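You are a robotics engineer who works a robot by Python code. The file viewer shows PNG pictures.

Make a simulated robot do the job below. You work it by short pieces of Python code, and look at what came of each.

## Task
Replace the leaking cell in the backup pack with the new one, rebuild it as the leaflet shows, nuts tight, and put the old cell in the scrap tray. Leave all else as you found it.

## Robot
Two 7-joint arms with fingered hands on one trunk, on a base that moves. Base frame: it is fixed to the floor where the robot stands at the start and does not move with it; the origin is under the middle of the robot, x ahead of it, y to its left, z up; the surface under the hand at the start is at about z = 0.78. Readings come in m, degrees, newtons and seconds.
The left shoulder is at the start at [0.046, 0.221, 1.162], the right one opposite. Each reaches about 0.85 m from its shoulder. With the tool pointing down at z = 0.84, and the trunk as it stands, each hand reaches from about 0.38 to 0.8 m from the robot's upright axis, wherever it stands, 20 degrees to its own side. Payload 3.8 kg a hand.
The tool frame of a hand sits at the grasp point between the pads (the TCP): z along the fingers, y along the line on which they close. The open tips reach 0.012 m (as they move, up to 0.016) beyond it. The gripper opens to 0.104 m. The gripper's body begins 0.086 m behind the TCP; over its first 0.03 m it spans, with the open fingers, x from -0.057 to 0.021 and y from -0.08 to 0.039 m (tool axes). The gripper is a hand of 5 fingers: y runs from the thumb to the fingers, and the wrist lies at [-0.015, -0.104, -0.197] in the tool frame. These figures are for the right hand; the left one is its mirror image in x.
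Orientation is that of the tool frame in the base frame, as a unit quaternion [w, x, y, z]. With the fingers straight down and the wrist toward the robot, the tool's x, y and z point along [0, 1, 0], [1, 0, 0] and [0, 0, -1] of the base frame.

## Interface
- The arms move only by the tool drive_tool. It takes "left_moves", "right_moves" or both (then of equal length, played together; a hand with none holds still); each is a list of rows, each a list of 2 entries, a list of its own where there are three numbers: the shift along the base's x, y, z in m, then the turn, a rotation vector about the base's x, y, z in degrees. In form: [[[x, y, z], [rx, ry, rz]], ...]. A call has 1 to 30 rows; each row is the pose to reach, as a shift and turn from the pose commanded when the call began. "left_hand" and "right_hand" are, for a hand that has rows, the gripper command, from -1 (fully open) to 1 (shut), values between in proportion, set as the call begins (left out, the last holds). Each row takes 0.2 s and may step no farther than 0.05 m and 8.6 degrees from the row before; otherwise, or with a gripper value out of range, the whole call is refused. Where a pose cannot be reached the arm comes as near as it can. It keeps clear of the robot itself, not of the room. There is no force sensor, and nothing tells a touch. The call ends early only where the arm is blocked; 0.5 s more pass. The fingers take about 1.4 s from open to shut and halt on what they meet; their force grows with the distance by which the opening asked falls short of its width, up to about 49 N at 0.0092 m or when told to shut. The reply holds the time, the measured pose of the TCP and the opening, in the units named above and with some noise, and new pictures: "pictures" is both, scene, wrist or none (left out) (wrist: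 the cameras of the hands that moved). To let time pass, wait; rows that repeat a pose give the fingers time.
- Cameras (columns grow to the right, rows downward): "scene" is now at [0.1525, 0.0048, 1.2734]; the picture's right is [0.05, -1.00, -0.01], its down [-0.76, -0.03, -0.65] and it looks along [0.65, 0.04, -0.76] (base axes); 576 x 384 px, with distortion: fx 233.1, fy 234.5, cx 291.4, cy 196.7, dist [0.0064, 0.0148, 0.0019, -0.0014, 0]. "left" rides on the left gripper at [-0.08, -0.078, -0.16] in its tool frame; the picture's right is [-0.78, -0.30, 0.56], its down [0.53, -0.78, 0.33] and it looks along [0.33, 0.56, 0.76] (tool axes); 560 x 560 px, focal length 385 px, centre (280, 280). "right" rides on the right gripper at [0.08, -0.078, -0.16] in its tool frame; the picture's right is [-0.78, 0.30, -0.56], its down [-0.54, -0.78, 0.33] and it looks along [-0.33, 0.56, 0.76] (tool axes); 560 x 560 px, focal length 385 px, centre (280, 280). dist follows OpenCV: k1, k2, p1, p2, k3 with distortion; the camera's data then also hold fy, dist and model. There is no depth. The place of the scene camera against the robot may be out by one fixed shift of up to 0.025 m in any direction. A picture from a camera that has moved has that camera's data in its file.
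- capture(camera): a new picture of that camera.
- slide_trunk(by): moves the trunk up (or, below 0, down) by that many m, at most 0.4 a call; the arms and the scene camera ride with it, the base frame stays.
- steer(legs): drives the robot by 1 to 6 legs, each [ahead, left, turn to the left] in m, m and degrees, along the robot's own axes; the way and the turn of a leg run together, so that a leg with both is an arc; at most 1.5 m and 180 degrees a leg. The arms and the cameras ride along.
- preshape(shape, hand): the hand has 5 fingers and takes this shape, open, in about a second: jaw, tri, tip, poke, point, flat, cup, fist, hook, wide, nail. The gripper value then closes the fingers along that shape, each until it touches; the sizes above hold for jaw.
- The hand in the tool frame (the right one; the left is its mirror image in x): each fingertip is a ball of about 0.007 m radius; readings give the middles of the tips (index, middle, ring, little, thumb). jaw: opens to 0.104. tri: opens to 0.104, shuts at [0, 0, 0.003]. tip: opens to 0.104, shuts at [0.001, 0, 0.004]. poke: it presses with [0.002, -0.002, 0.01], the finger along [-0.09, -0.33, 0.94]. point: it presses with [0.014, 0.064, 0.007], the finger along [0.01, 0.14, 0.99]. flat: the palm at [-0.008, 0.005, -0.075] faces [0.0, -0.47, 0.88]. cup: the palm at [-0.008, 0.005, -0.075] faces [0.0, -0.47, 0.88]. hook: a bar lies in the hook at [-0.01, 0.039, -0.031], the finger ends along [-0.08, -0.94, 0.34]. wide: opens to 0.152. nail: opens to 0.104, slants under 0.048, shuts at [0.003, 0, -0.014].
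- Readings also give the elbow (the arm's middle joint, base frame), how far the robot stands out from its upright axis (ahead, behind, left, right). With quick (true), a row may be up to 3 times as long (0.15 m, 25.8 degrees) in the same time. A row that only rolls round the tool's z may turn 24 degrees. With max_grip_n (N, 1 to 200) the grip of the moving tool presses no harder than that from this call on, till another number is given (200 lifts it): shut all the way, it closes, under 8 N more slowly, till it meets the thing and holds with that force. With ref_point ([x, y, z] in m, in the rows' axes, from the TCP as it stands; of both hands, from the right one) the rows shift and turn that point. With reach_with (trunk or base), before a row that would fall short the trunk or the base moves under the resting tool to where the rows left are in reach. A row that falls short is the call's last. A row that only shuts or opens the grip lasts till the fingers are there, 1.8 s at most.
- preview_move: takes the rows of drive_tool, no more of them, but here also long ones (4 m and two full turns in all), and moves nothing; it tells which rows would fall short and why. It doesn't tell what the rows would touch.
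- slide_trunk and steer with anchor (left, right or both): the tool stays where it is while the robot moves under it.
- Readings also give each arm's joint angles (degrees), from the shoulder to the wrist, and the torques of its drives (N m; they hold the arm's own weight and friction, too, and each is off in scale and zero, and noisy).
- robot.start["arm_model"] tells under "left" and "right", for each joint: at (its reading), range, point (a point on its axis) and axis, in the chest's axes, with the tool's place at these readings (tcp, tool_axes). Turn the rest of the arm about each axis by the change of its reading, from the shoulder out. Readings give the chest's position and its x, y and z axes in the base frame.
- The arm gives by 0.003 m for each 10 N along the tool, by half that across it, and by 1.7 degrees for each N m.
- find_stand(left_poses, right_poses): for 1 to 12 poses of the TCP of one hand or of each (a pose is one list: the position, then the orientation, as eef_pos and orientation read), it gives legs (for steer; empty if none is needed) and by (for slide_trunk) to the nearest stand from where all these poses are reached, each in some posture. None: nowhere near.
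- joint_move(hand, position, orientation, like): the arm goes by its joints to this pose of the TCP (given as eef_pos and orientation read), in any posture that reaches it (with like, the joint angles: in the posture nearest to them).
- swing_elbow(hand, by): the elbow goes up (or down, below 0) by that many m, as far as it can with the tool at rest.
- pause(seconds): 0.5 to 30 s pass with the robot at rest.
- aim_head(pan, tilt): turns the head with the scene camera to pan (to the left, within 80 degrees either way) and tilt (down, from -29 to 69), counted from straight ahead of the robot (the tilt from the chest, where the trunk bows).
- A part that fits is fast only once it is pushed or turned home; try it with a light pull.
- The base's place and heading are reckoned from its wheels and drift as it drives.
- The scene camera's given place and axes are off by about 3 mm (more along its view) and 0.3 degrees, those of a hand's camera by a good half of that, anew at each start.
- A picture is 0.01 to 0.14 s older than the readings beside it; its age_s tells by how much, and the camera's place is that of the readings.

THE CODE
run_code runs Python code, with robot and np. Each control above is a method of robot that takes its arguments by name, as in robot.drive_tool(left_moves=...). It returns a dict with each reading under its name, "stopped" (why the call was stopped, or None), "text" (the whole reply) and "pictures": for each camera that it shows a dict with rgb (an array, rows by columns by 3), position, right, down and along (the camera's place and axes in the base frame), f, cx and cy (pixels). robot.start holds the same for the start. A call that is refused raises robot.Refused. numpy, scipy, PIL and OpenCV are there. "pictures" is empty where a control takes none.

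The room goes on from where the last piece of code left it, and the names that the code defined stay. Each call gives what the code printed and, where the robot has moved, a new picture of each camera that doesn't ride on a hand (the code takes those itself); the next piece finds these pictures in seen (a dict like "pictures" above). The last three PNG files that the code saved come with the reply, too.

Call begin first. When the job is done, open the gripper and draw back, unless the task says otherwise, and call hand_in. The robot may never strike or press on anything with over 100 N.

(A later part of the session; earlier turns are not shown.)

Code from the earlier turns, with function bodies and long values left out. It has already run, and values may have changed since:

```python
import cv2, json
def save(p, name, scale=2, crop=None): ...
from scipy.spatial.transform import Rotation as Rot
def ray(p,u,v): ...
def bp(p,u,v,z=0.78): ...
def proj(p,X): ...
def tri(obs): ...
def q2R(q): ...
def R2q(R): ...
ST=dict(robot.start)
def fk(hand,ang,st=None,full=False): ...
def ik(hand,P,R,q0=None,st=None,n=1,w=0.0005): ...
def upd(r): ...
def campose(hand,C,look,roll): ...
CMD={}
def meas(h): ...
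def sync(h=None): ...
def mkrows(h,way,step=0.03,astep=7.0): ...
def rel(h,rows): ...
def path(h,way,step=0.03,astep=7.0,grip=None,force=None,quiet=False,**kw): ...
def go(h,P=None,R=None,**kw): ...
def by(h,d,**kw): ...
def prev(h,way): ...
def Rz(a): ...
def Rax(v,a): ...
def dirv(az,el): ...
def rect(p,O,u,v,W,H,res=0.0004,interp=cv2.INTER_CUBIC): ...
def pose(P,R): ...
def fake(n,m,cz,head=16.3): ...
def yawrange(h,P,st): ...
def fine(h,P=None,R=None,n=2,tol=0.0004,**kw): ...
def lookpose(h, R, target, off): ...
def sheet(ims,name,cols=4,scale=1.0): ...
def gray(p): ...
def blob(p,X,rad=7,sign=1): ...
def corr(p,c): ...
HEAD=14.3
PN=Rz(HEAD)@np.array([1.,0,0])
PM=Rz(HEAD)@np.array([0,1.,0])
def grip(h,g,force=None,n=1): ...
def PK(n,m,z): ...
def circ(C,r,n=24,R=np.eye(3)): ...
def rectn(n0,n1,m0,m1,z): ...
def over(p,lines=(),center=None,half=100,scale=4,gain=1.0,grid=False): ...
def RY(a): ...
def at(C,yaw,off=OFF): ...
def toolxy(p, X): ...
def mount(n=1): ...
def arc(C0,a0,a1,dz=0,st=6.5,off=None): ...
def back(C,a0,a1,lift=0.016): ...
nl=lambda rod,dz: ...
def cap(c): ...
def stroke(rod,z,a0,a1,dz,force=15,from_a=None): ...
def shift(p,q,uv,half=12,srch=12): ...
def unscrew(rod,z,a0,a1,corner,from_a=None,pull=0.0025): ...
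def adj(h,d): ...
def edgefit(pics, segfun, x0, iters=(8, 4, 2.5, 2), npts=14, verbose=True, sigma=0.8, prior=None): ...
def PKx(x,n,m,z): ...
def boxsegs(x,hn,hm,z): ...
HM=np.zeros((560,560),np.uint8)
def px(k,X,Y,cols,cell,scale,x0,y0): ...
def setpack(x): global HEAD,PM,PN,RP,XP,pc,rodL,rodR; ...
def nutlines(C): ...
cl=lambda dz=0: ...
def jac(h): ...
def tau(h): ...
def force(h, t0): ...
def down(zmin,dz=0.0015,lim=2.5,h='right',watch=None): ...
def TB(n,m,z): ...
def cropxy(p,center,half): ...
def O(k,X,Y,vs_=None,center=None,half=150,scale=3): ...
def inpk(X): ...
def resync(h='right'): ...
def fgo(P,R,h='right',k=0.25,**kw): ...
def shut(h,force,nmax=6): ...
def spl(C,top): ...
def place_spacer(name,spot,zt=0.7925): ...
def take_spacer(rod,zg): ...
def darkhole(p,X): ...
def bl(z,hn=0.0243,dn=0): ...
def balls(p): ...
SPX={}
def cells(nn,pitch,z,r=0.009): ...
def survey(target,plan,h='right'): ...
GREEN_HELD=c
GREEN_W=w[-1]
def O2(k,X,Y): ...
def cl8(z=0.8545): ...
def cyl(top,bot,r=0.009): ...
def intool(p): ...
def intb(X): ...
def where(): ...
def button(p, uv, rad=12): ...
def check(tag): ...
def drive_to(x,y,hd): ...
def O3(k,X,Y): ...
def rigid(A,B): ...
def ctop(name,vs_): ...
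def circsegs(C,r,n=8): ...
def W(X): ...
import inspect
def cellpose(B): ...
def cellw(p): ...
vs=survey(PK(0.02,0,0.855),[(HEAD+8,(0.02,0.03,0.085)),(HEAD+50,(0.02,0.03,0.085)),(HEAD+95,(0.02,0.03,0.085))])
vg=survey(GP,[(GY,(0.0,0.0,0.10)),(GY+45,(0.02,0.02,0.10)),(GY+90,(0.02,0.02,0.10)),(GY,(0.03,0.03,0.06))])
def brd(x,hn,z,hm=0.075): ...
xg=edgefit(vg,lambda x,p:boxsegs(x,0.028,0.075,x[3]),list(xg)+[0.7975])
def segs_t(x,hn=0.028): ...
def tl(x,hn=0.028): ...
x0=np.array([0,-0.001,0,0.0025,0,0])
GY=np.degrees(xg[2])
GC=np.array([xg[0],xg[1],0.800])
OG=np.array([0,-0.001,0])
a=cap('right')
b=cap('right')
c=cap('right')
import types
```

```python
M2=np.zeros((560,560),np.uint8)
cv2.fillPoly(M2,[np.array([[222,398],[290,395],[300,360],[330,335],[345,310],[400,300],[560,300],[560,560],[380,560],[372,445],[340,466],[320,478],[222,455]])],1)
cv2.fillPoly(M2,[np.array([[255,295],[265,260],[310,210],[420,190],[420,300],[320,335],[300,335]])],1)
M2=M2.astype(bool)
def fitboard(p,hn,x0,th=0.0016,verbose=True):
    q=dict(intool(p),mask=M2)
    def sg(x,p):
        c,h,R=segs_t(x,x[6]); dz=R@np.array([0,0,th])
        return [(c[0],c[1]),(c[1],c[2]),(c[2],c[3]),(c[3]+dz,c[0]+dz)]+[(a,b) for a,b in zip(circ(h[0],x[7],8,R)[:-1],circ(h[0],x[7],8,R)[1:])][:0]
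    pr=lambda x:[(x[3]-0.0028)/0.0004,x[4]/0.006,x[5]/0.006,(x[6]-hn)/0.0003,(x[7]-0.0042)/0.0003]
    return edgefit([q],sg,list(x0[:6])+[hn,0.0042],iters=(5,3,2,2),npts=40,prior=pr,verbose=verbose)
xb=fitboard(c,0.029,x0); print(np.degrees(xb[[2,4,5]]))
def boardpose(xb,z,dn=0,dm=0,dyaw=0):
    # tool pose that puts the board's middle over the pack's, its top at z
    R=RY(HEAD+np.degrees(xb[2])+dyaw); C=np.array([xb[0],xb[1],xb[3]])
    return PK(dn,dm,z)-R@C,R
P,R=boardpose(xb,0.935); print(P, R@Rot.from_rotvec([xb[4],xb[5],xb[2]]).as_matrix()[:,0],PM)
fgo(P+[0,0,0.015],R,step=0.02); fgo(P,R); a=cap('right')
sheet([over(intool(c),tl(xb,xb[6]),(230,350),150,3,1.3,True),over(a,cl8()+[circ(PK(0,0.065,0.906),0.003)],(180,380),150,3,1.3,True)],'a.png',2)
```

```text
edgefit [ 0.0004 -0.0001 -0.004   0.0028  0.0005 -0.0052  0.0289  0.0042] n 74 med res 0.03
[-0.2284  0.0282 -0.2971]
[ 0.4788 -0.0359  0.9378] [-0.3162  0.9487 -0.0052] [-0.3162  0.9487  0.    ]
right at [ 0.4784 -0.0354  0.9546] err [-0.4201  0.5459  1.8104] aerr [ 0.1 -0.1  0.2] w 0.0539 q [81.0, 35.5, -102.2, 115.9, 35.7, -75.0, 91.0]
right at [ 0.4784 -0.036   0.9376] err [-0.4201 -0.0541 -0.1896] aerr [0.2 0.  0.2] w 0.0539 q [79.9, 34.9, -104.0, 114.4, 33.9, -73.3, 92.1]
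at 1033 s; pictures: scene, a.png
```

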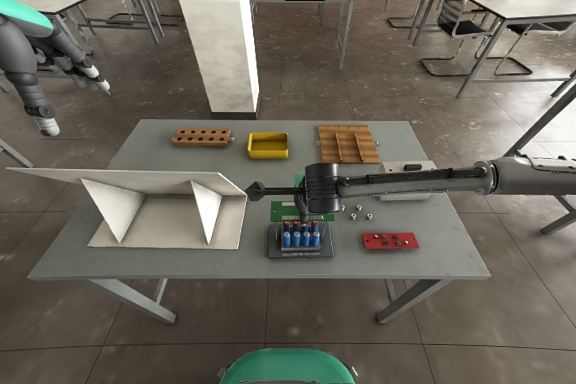

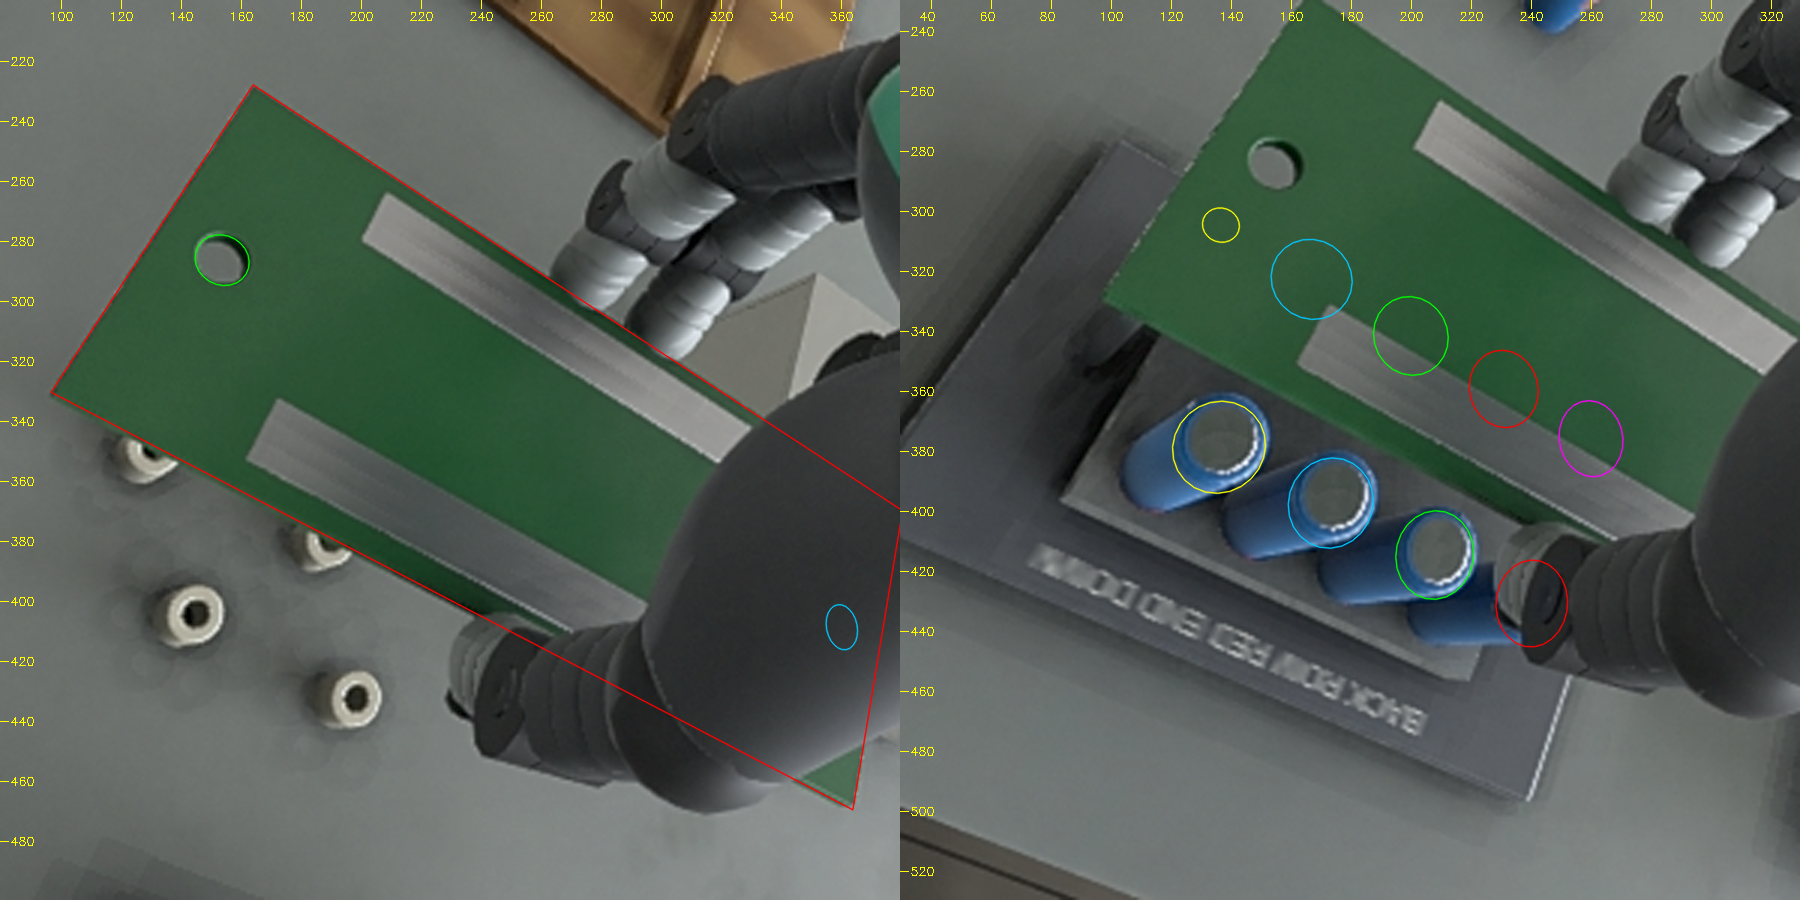

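```python
print(type(GREEN_W), len(GREEN_W) if isinstance(GREEN_W,(list,tuple)) else GREEN_W)
for uv in ((104,277),(239,497),(84,396),(220,456)):
    print(uv,inpk(bp(a,*uv,0.79)),inpk(bp(a,*uv,0.805)))
sheet([over(p,[rectn(-0.06,0.06,-0.09,0.09,0.79),rectn(-0.033,0.033,-0.053,0.053,0.805),circ(PK(0,0.065,0.906),0.003),circ(PK(0,-0.065,0.906),0.003)],PK(0,0,0.82),160,3,1.5,True) for p in vs+[a]],'a.png',2)
```

```text
<class 'dict'> {'position': array([ 0.5076, -0.153 ,  0.9595]), 'right': array([ 0.5147, -0.652 ,  0.5567]), 'down': array([-0.5826, -0.7423, -0.3307]), 'along': array([ 0.6289, -0.1541, -0.7621]), 'f': 384.9, 'cx': 280.0, 'cy': 280.0, 'age_s': 0.107, 'rgb': array([[[87, 92, 87],
        [86, 90, 85],
        [87, 92, 87],
        ...,
        [33, 20, 18],
        [43, 26, 23],
        [49, 28, 27]],

       [[88, 93, 88],
        [86, 91, 86],
        [87, 93, 88],
        ...,
        [29, 17, 15],
        [40, 27, 25],
        [47, 32, 30]],

       [[87, 91, 87],
        [85, 91, 86],
        [85, 90, 85],
        ...,
        [27, 16, 15],
        [40, 30, 29],
        [55, 46, 44]],

       ...,

       [[71, 76, 74],
        [70, 76, 73],
        [71, 77, 74],
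        ...,
        [13, 15, 17],
        [13, 14, 16],
        [12, 14, 16]],

       [[71, 77, 74],
        [72, 78, 75],
        [71, 76, 73],
        ...,
        [12, 15, 16],
        [12, 14, 16],
        [14, 16, 18]],

       [[71, 77, 74],
        [70, 76, 73],
        [70, 75, 73],
        ...,
        [12, 15, 16],
        [11, 13, 15],
        [12, 14, 15]]], shape=(560, 560, 3), dtype=uint8), 'tool': (array([ 0.6041, -0.2065,  0.8004]), array([[-0.2965,  0.955 ,  0.    ],
       [ 0.955 ,  0.2965,  0.    ],
       [ 0.    ,  0.    , -1.    ]])), 'tips': array([[ 0.0076,  0.0327,  0.0037],
       [-0.0077,  0.0317,  0.0031],
       [-0.0253, -0.0046, -0.0633],
       [-0.0369, -0.0062, -0.0692],
       [ 0.0001, -0.0366,  0.0025]])}
(104, 277) [0.0522 0.088  0.79  ] [0.046  0.0876 0.805 ]
(239, 497) [-0.0507 -0.0887  0.79  ] [-0.0519 -0.0805  0.805 ]
(84, 396) [-0.0313  0.0534  0.79  ] [-0.0335  0.0547  0.805 ]
(220, 456) [-0.0295 -0.0606  0.79  ] [-0.0318 -0.0538  0.805 ]
at 1033 s; pictures: a.png
```

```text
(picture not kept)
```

```python
fgo(*boardpose(xb,0.912),step=0.008); a=cap('right')
xb2=fitboard(a,0.029,xb); print(np.degrees(xb2[[2,4,5]]))
def holeview(p,xb,half=30,scale=12):
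    P,R=p['tool']; L=[(R@l.T).T+P for l in tl(xb,xb[6])]
    return over(p,[L[1],circ(PK(0,0.065,0.906),0.003)],(153,290),half,scale,1.3,True)
sheet([holeview(a,xb2),over(a,cl8()[:4]+[rectn(-0.052,0.052,-0.089,0.089,0.79)],(160,400),120,3,1.5,True)],'a.png',2)
```

```text
right at [ 0.4791 -0.0358  0.9152] err [0.2799 0.1459 0.4104] aerr [-0.  -0.   0.2] w 0.0534 q [77.4, 33.8, -105.0, 111.9, 31.1, -71.7, 92.8]
edgefit [ 0.0006  0.0003 -0.0106  0.0032 -0.0001  0.002   0.0289  0.0042] n 74 med res 0.24
[-0.606  -0.0044  0.1138]
at 1033 s; pictures: scene, a.png
```

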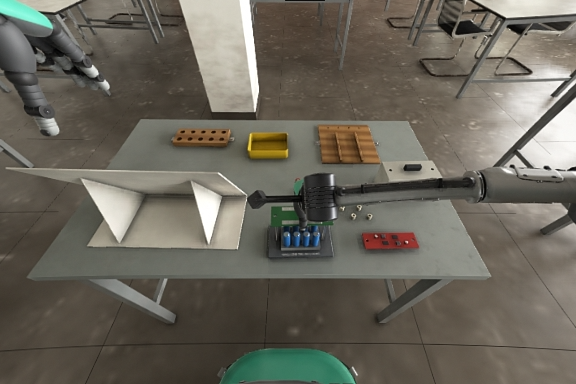

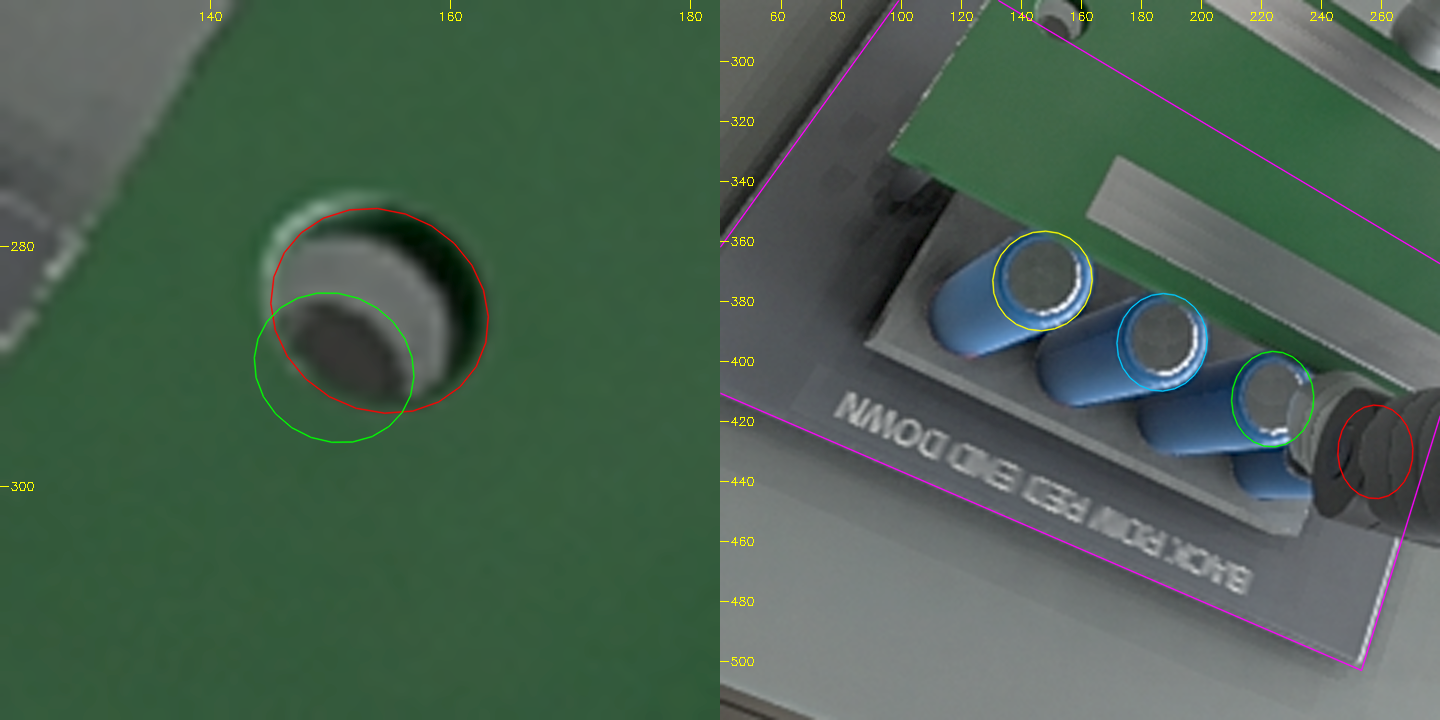

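```python
print([shift(c,a,uv,half=9,srch=8) for uv in ((205,273),(167,346),(358,462))])
xb=(xb+xb2)/2
go('right',*boardpose(xb,0.911),quiet=True)
def lower_board(zs,ref,lim=2.0,uvs=((205,273),(167,346))):
    t0=tau('right'); out=[]
    for z in zs:
        go('right',CMD['right'][0]*[1,1,0]+[0,0,z],None,quiet=True,step=0.004); p=cap('right'); out.append(p); F=force('right',t0)
        sh=[shift(ref,p,uv,half=9,srch=8)[0] for uv in uvs]
        print(round(z,4),'F',F.round(1),'shift',np.round(sh,1).tolist(),ST['right_width'])
        if F[2]<-lim-0.8 or np.abs(sh).max()>2.0: print('halt'); break
    return out
ref=cap('right'); z0=CMD['right'][0][2]
wt=lower_board(z0-0.0015*np.arange(1,8),ref)
sheet([holeview(p,xb,20,12) for p in wt],'a.png',4)
```

```text
[(array([-0.3791, -0.7943]), 0.978767454624176), (array([-0.092 , -1.1323]), 0.9962259531021118), (array([ 8.    , -3.6803]), 0.06997031718492508)]
0.9125 F [-0.1  0.  -0.1] shift [[-0.0, 0.0], [-0.0, -0.0]] 0.0534
0.911 F [ 0.1  0.2 -0.3] shift [[-0.0, -0.0], [-0.0, -0.1]] 0.0534
0.9095 F [-0.5 -0.4  0.2] shift [[-0.8, 0.8], [-0.6, 0.9]] 0.0534
0.908 F [-0.3 -0.1 -0.3] shift [[-0.9, 1.1], [-1.0, 0.7]] 0.0534
0.9065 F [-0.5 -0.1 -0.6] shift [[-1.2, 1.1], [-0.9, 1.0]] 0.0534
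0.905 F [-0.2  0.  -0.5] shift [[-0.7, 0.8], [-0.8, 0.5]] 0.0534
0.9035 F [-0.4 -0.3  0.2] shift [[-0.2, 0.2], [-0.4, -0.2]] 0.0534
at 1038 s; pictures: scene, a.png
```

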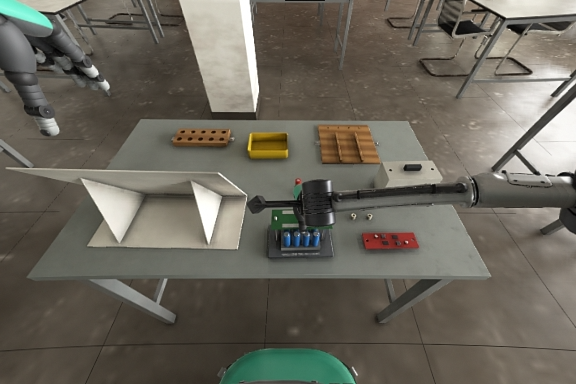

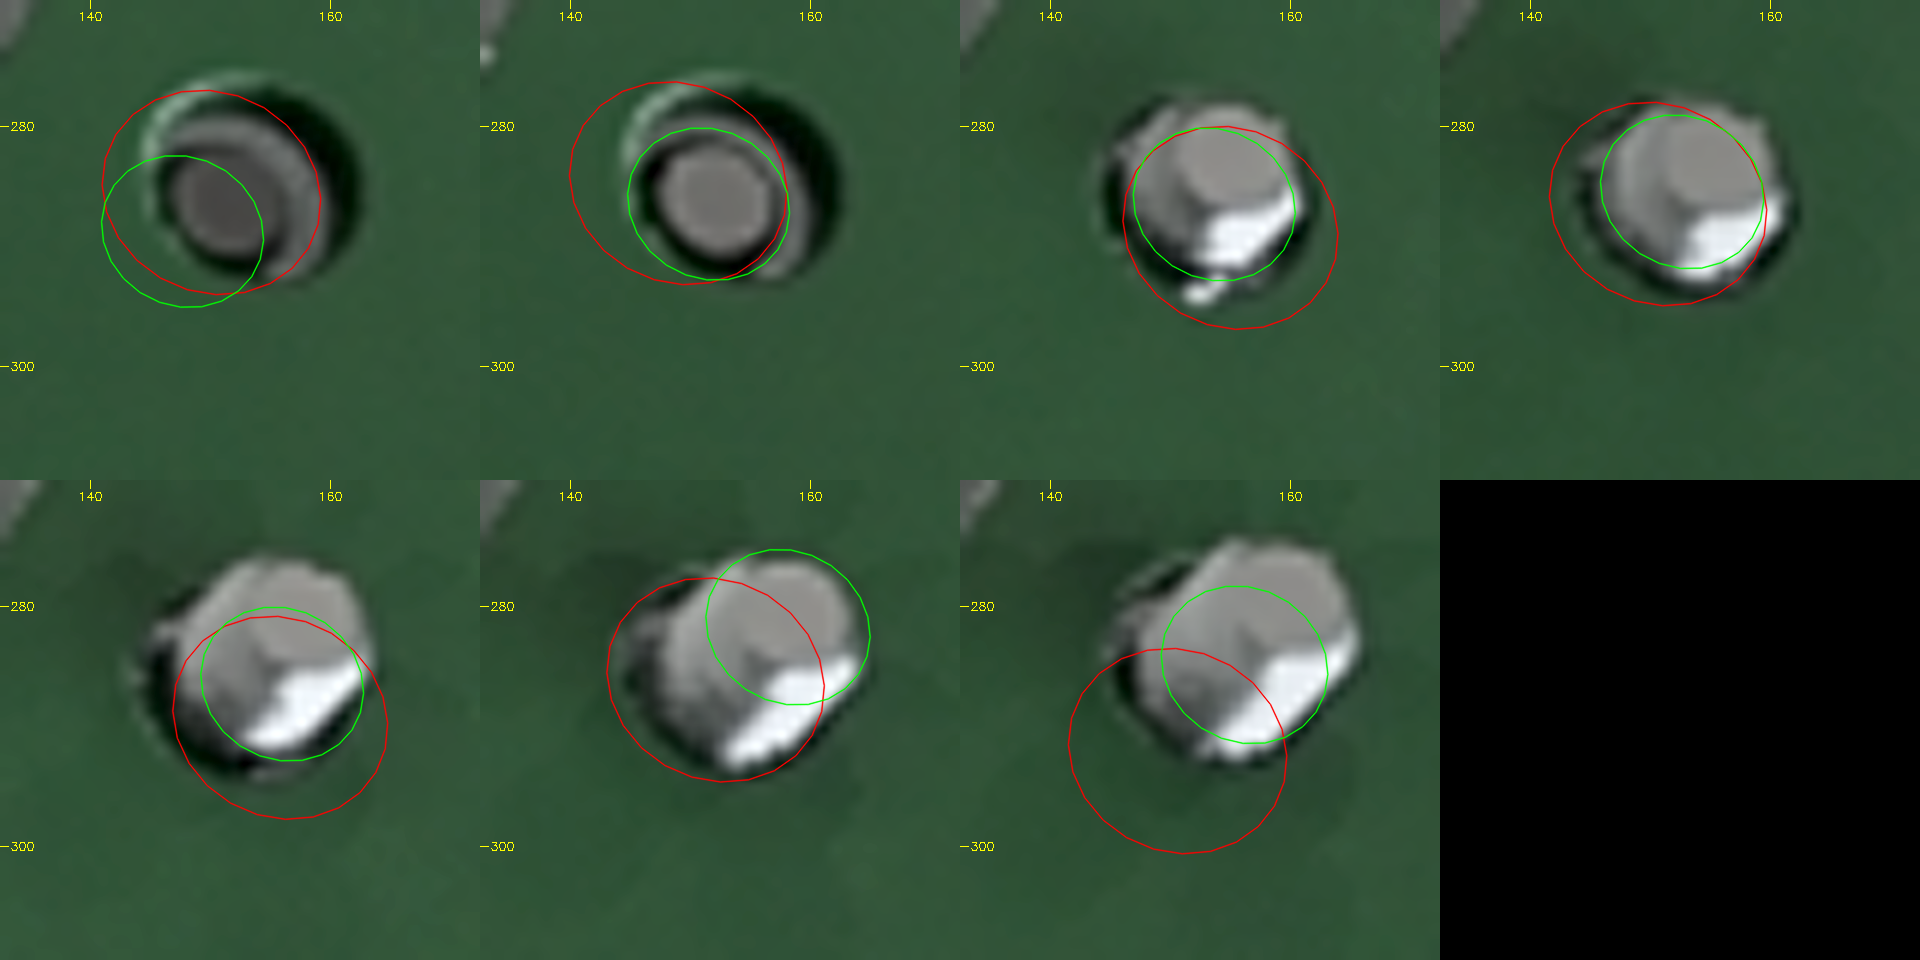

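```python
wt=lower_board(list(np.arange(0.900,0.8635,-0.004))+[0.8625,0.8612],ref)
sheet([over(wt[-1],bl(0.858,0.029),(230,350),150,3,1.3,True),over(cap('scene'),[],PK(0,0,0.86),50,9,1.3)],'a.png',2)
```

```text
0.9 F [-0.   0.1 -0.4] shift [[-1.7, 1.5], [-1.6, 1.2]] 0.0534
0.896 F [-0.9 -0.6 -0.3] shift [[-1.3, 1.1], [-1.1, 0.9]] 0.0534
0.892 F [-0.4 -0.2 -1. ] shift [[-2.1, 2.6], [-2.0, 2.4]] 0.0536
halt
at 1040 s; pictures: scene, a.png
```

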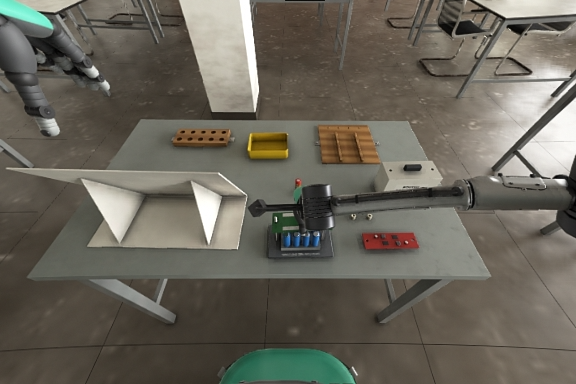

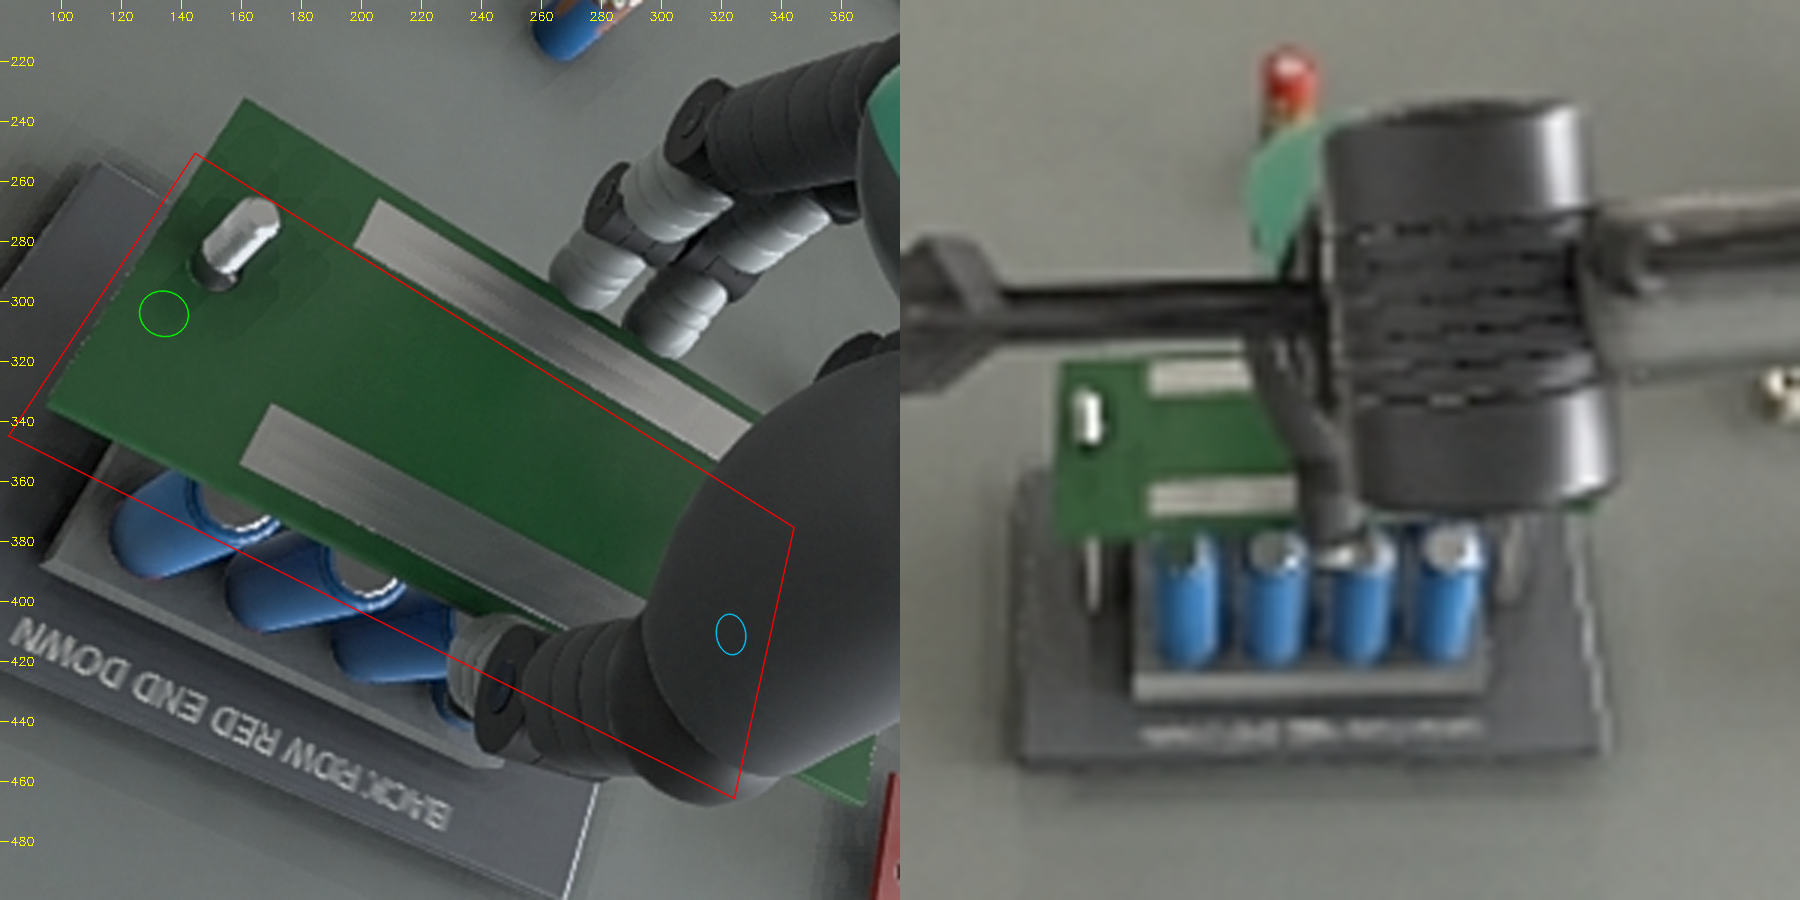

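```python
def fitboard(p,hn,x0,th=0.0016,verbose=True,tiltsd=0.05):
    q=dict(intool(p),mask=M2)
    def sg(x,p):
        c,h,R=segs_t(x,x[6]); dz=R@np.array([0,0,th])
        return [(c[0],c[1]),(c[1],c[2]),(c[2],c[3]),(c[3]+dz,c[0]+dz)]
    pr=lambda x:[(x[3]-0.0028)/0.0004,x[4]/0.01,x[5]/tiltsd,(x[6]-hn)/0.0002,(x[7]-0.0042)/0.0003]
    x=edgefit([q],sg,list(x0[:6])+[hn,0.0042],iters=(6,4,3,2,2),npts=60,prior=pr,verbose=False)
    if verbose: print('board mm',(x[[0,1,3]]*1000).round(2),'deg yaw,rx,ry',np.degrees(x[[2,4,5]]).round(2))
    return x
for p in [c,ref]+wt: x_=fitboard(p,0.0289,xb)
def fitpack(p,mask=None,verbose=True,x0=None):
    # base and holder edges, from the near left
    q=dict(p,mask=mask)
    if mask is None: q.pop('mask')
    def sg(x,p): return [(PKx(x,-0.0525,-0.089,0.781),PKx(x,-0.0525,0.089,0.781)),(PKx(x,-0.052,0.089,0.79),PKx(x,0.052,0.089,0.79))]
    return edgefit([q],sg,XP if x0 is None else x0,npts=30,verbose=verbose)
print(ST['right_fingertips']); print(CMD['right'][0],meas('right')[0])
sheet([over(intool(wt[-1]),tl(x_,x_[6]),(230,350),150,3,1.3,True),over(wt[-1],[circ(PK(0,0.065,0.906),0.003),circ(PK(0,0.065,0.886),0.003)],(158,282),30,15,1.5,True)],'a.png',2)
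```

```text
board mm [ 0.41 -0.08  2.83] deg yaw,rx,ry [-0.2  -0.05 -0.42]
board mm [0.61 0.09 2.84] deg yaw,rx,ry [-0.57  0.1   0.22]
board mm [ 0.57 -0.16  2.91] deg yaw,rx,ry [-0.73  0.04 -1.08]
board mm [ 0.58 -0.07  2.95] deg yaw,rx,ry [-0.85  0.01 -0.38]
board mm [ 0.28 -0.07  3.33] deg yaw,rx,ry [-0.85  0.06 -2.18]
[[0.0095, 0.0341, 0.0046], [-0.0089, 0.0344, 0.0042], [-0.0249, -0.0055, -0.0637], [-0.0371, -0.006, -0.0688], [0.0004, -0.0364, 0.0025]]
[ 0.4786 -0.0361  0.892 ] [ 0.4785 -0.0363  0.8919]
at 1040 s; pictures: a.png
```

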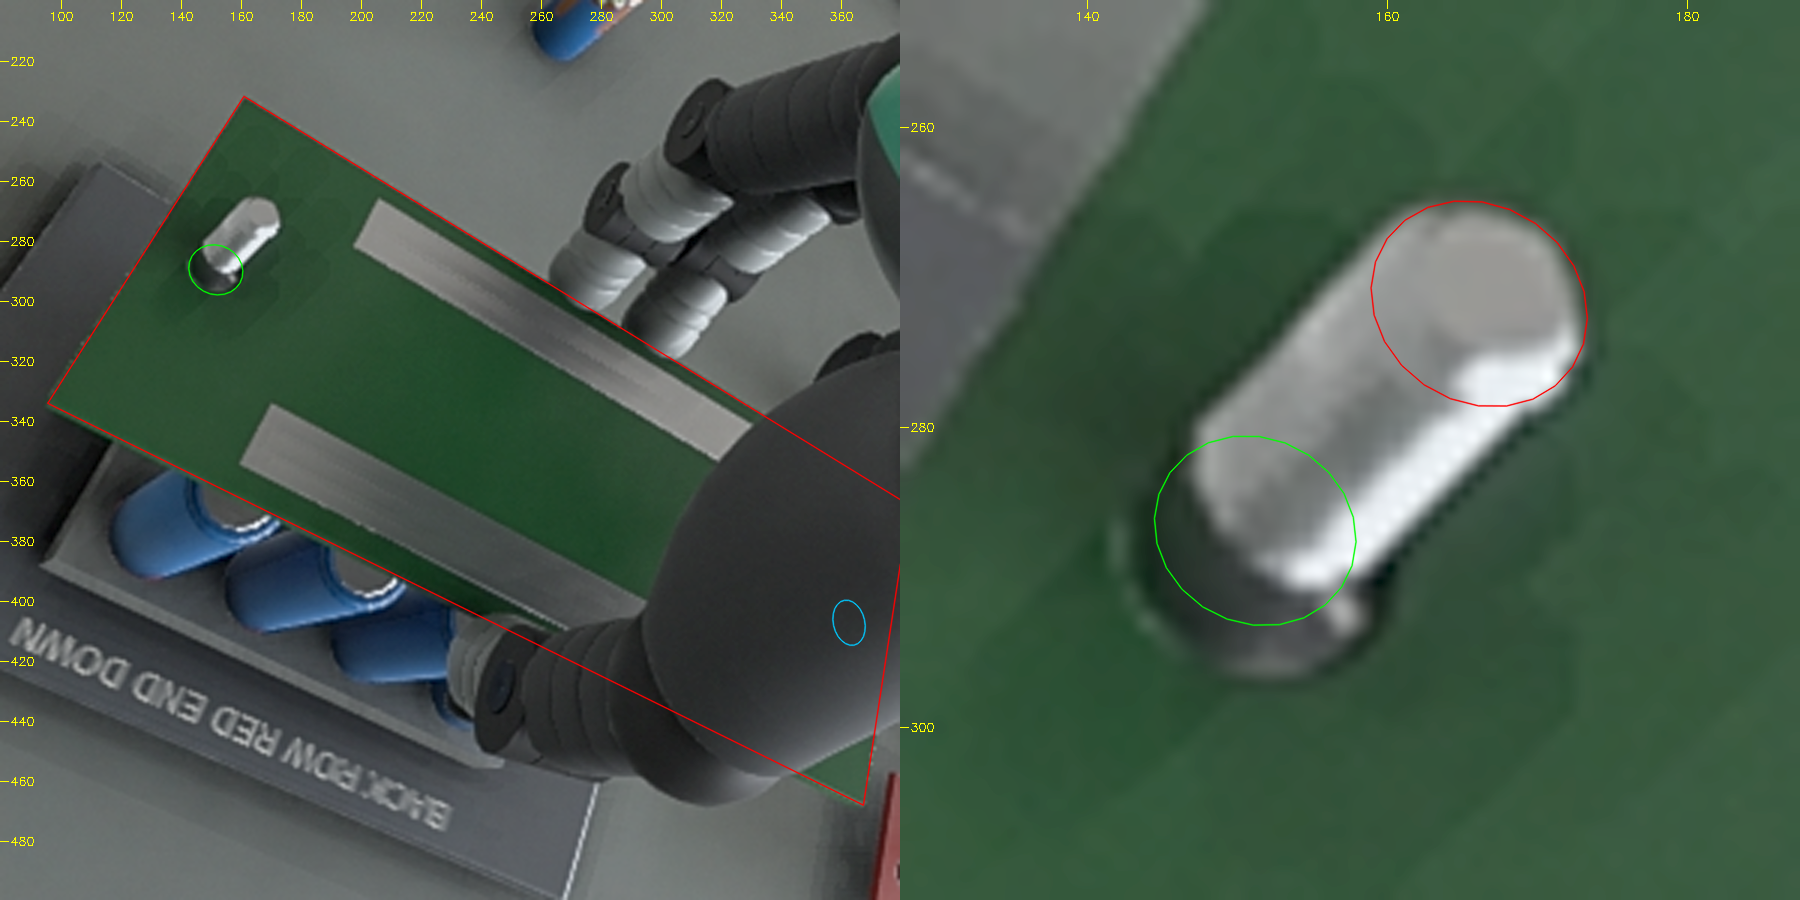

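```python
by('right',0.0011*PN+0.0005*PM,quiet=True)
def lower_board(zs,x,hn,lim=3.0,maxtilt=4.5):
    t0=tau('right'); out=[]
    for z in zs:
        go('right',CMD['right'][0]*[1,1,0]+[0,0,z],None,quiet=True,step=0.004); p=cap('right'); out.append(p); F=force('right',t0)
        x=fitboard(p,hn,x,verbose=False)
        print(round(z,4),'F',F.round(1),'mm',(x[[0,1,3]]*1000).round(1),'yaw,rx,ry',np.degrees(x[[2,4,5]]).round(1),ST['right_width'])
        if F[2]<-lim or abs(np.degrees(x[5]))>maxtilt: print('halt'); break
    return out,x
wt,x_=lower_board(list(np.arange(0.889,0.8635,-0.004))+[0.8625,0.8612],x_,0.0289)
sheet([over(wt[-1],bl(0.858,0.029),(230,350),150,3,1.3,True),over(cap('scene'),[],PK(0,0,0.86),50,9,1.3)],'a.png',2)
```

```text
0.889 F [ 0.3  0.4 -0.7] mm [ 0.5 -0.3  3.1] yaw,rx,ry [-0.4  0.  -1. ] 0.0533
0.885 F [-0.  -0.   0.1] mm [ 0.5 -0.4  3.1] yaw,rx,ry [-0.5  0.  -1.1] 0.0533
0.881 F [-0.4 -0.3  0.5] mm [ 0.5 -0.6  3. ] yaw,rx,ry [-0.3  0.  -1. ] 0.0533
0.877 F [-0.1 -0.1 -0. ] mm [ 0.5 -0.6  3. ] yaw,rx,ry [-0.4  0.  -0.9] 0.0533
0.873 F [-0.1  0.1 -0.3] mm [ 0.5 -0.7  3. ] yaw,rx,ry [-0.3  0.  -0.8] 0.0533
0.869 F [-0.4 -0.3  0.3] mm [ 0.5 -0.7  3. ] yaw,rx,ry [-0.2 -0.  -1. ] 0.0533
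0.865 F [-0.3 -0.1 -0.4] mm [ 0.5 -0.8  3. ] yaw,rx,ry [-0.  -0.  -1.2] 0.0533
0.8625 F [ 0.1  0.2 -1.2] mm [ 0.6 -0.6  3. ] yaw,rx,ry [-0.2 -0.   0.2] 0.0533
0.8612 F [ 0.1  0.4 -2.8] mm [ 0.5 -0.5  2.9] yaw,rx,ry [-0.3 -0.2  0.9] 0.0534
at 1046 s; pictures: scene, a.png
```

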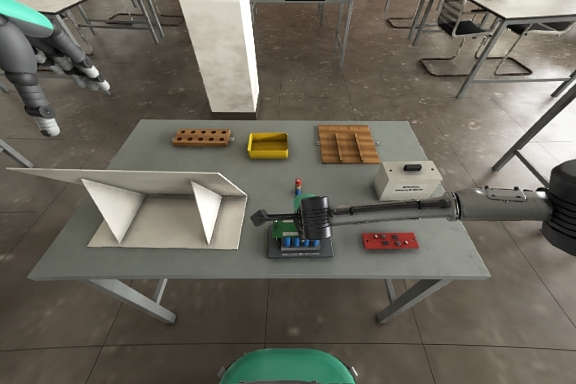

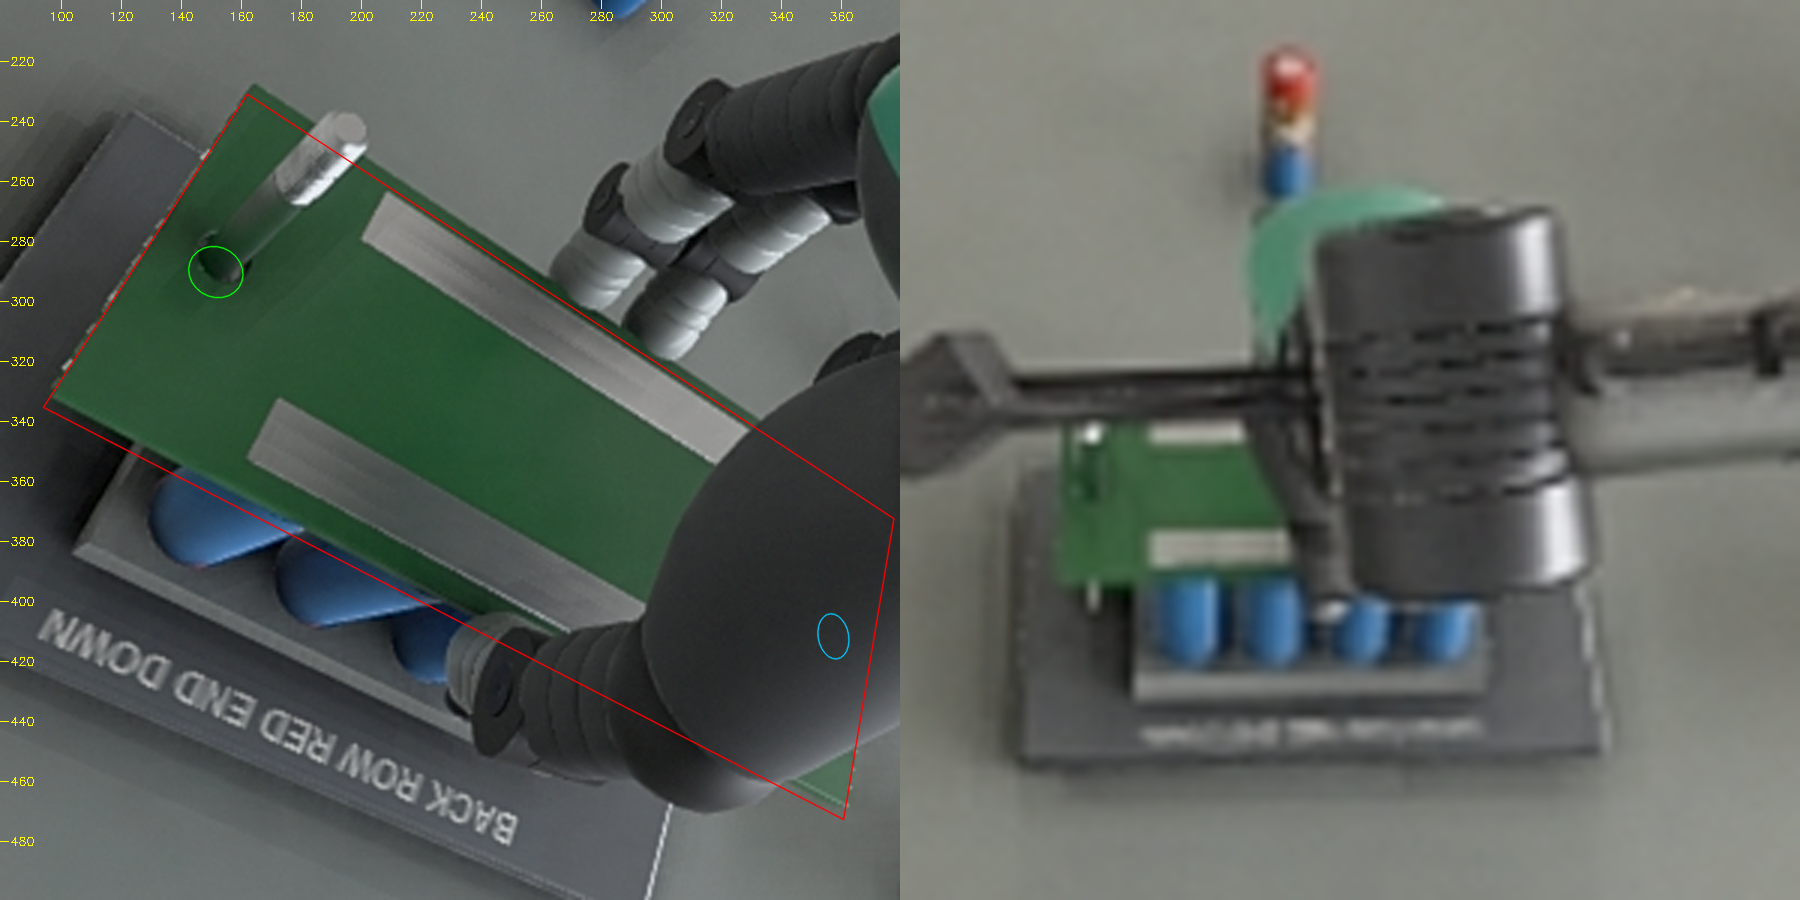

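```python
by('right',[0,0,0.0008],quiet=True); grip('right',-0.27,n=3)
by('right',[0,0,0.02],step=0.007,quiet=True); fgo(CMD['right'][0]*[1,1,0]+[0,0,0.95],RY(HEAD),step=0.02)
grip('right',0.42,n=2)
vs=survey(PK(0.0,0,0.858),[(HEAD,(0.03,0.03,0.09)),(HEAD+50,(0.02,0.03,0.09)),(HEAD+95,(0.02,0.03,0.09))])
xq=edgefit(vs,lambda x,p:boxsegs(x,0.029,0.075,x[3]),list(XP)+[0.858]); print(inpk(np.array([xq[0],xq[1],xq[3]])),np.degrees(xq[2]))
rods=lambda:[circ(PK(0,0.065,0.906),0.003),circ(PK(0,-0.065,0.906),0.003)]
sheet([over(p,bl(0.858,0.029)+rods(),PK(0,0,0.86),160,3,1.4,True) for p in vs],'a.png',2)
```

```text
right at [ 0.4793 -0.0361  0.9502] err [-0.2045 -0.8228  0.2   ] aerr [-0.4 -0.1  0.1] w 0.0661 q [80.2, 35.0, -102.6, 115.0, 34.9, -74.8, 91.0]
edgefit [ 0.4796 -0.0328  0.3166  0.8542] n 108 med res 0.49
[0.0019 0.0024 0.8542] 18.13833558515865
at 1056 s; pictures: scene, a.png
```

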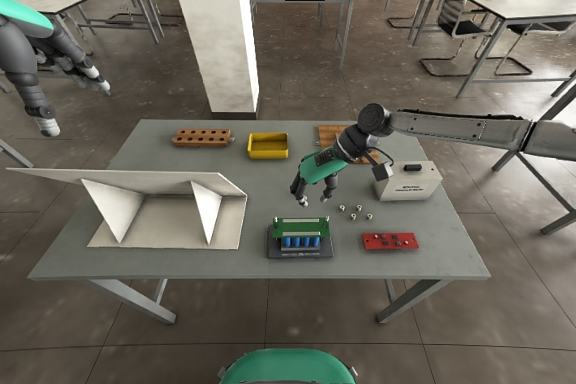

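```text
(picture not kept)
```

```python
SN={k:W(v) for k,v in SPX.items()}; cen=np.mean(list(SN.values()),0)
fgo(CMD['right'][0]*[1,1,0]+[0,0,0.96],RY(HEAD),quiet=True); fgo([cen[0],cen[1],0.96],RY(HEAD),quiet=True)
vp=survey(cen,[(HEAD,(0.03,0.01,0.09)),(HEAD+45,(0.03,0.01,0.09)),(HEAD+90,(0.03,0.01,0.09)),(HEAD,(0.04,0.01,0.05))])
sheet([over(p,[circ(v*[1,1,0]+[0,0,0.795],0.007) for v in SN.values()],cen,110,4,1.3,True) for p in vp],'a.png',2)
```

```text
at 1069 s; pictures: scene, a.png
```

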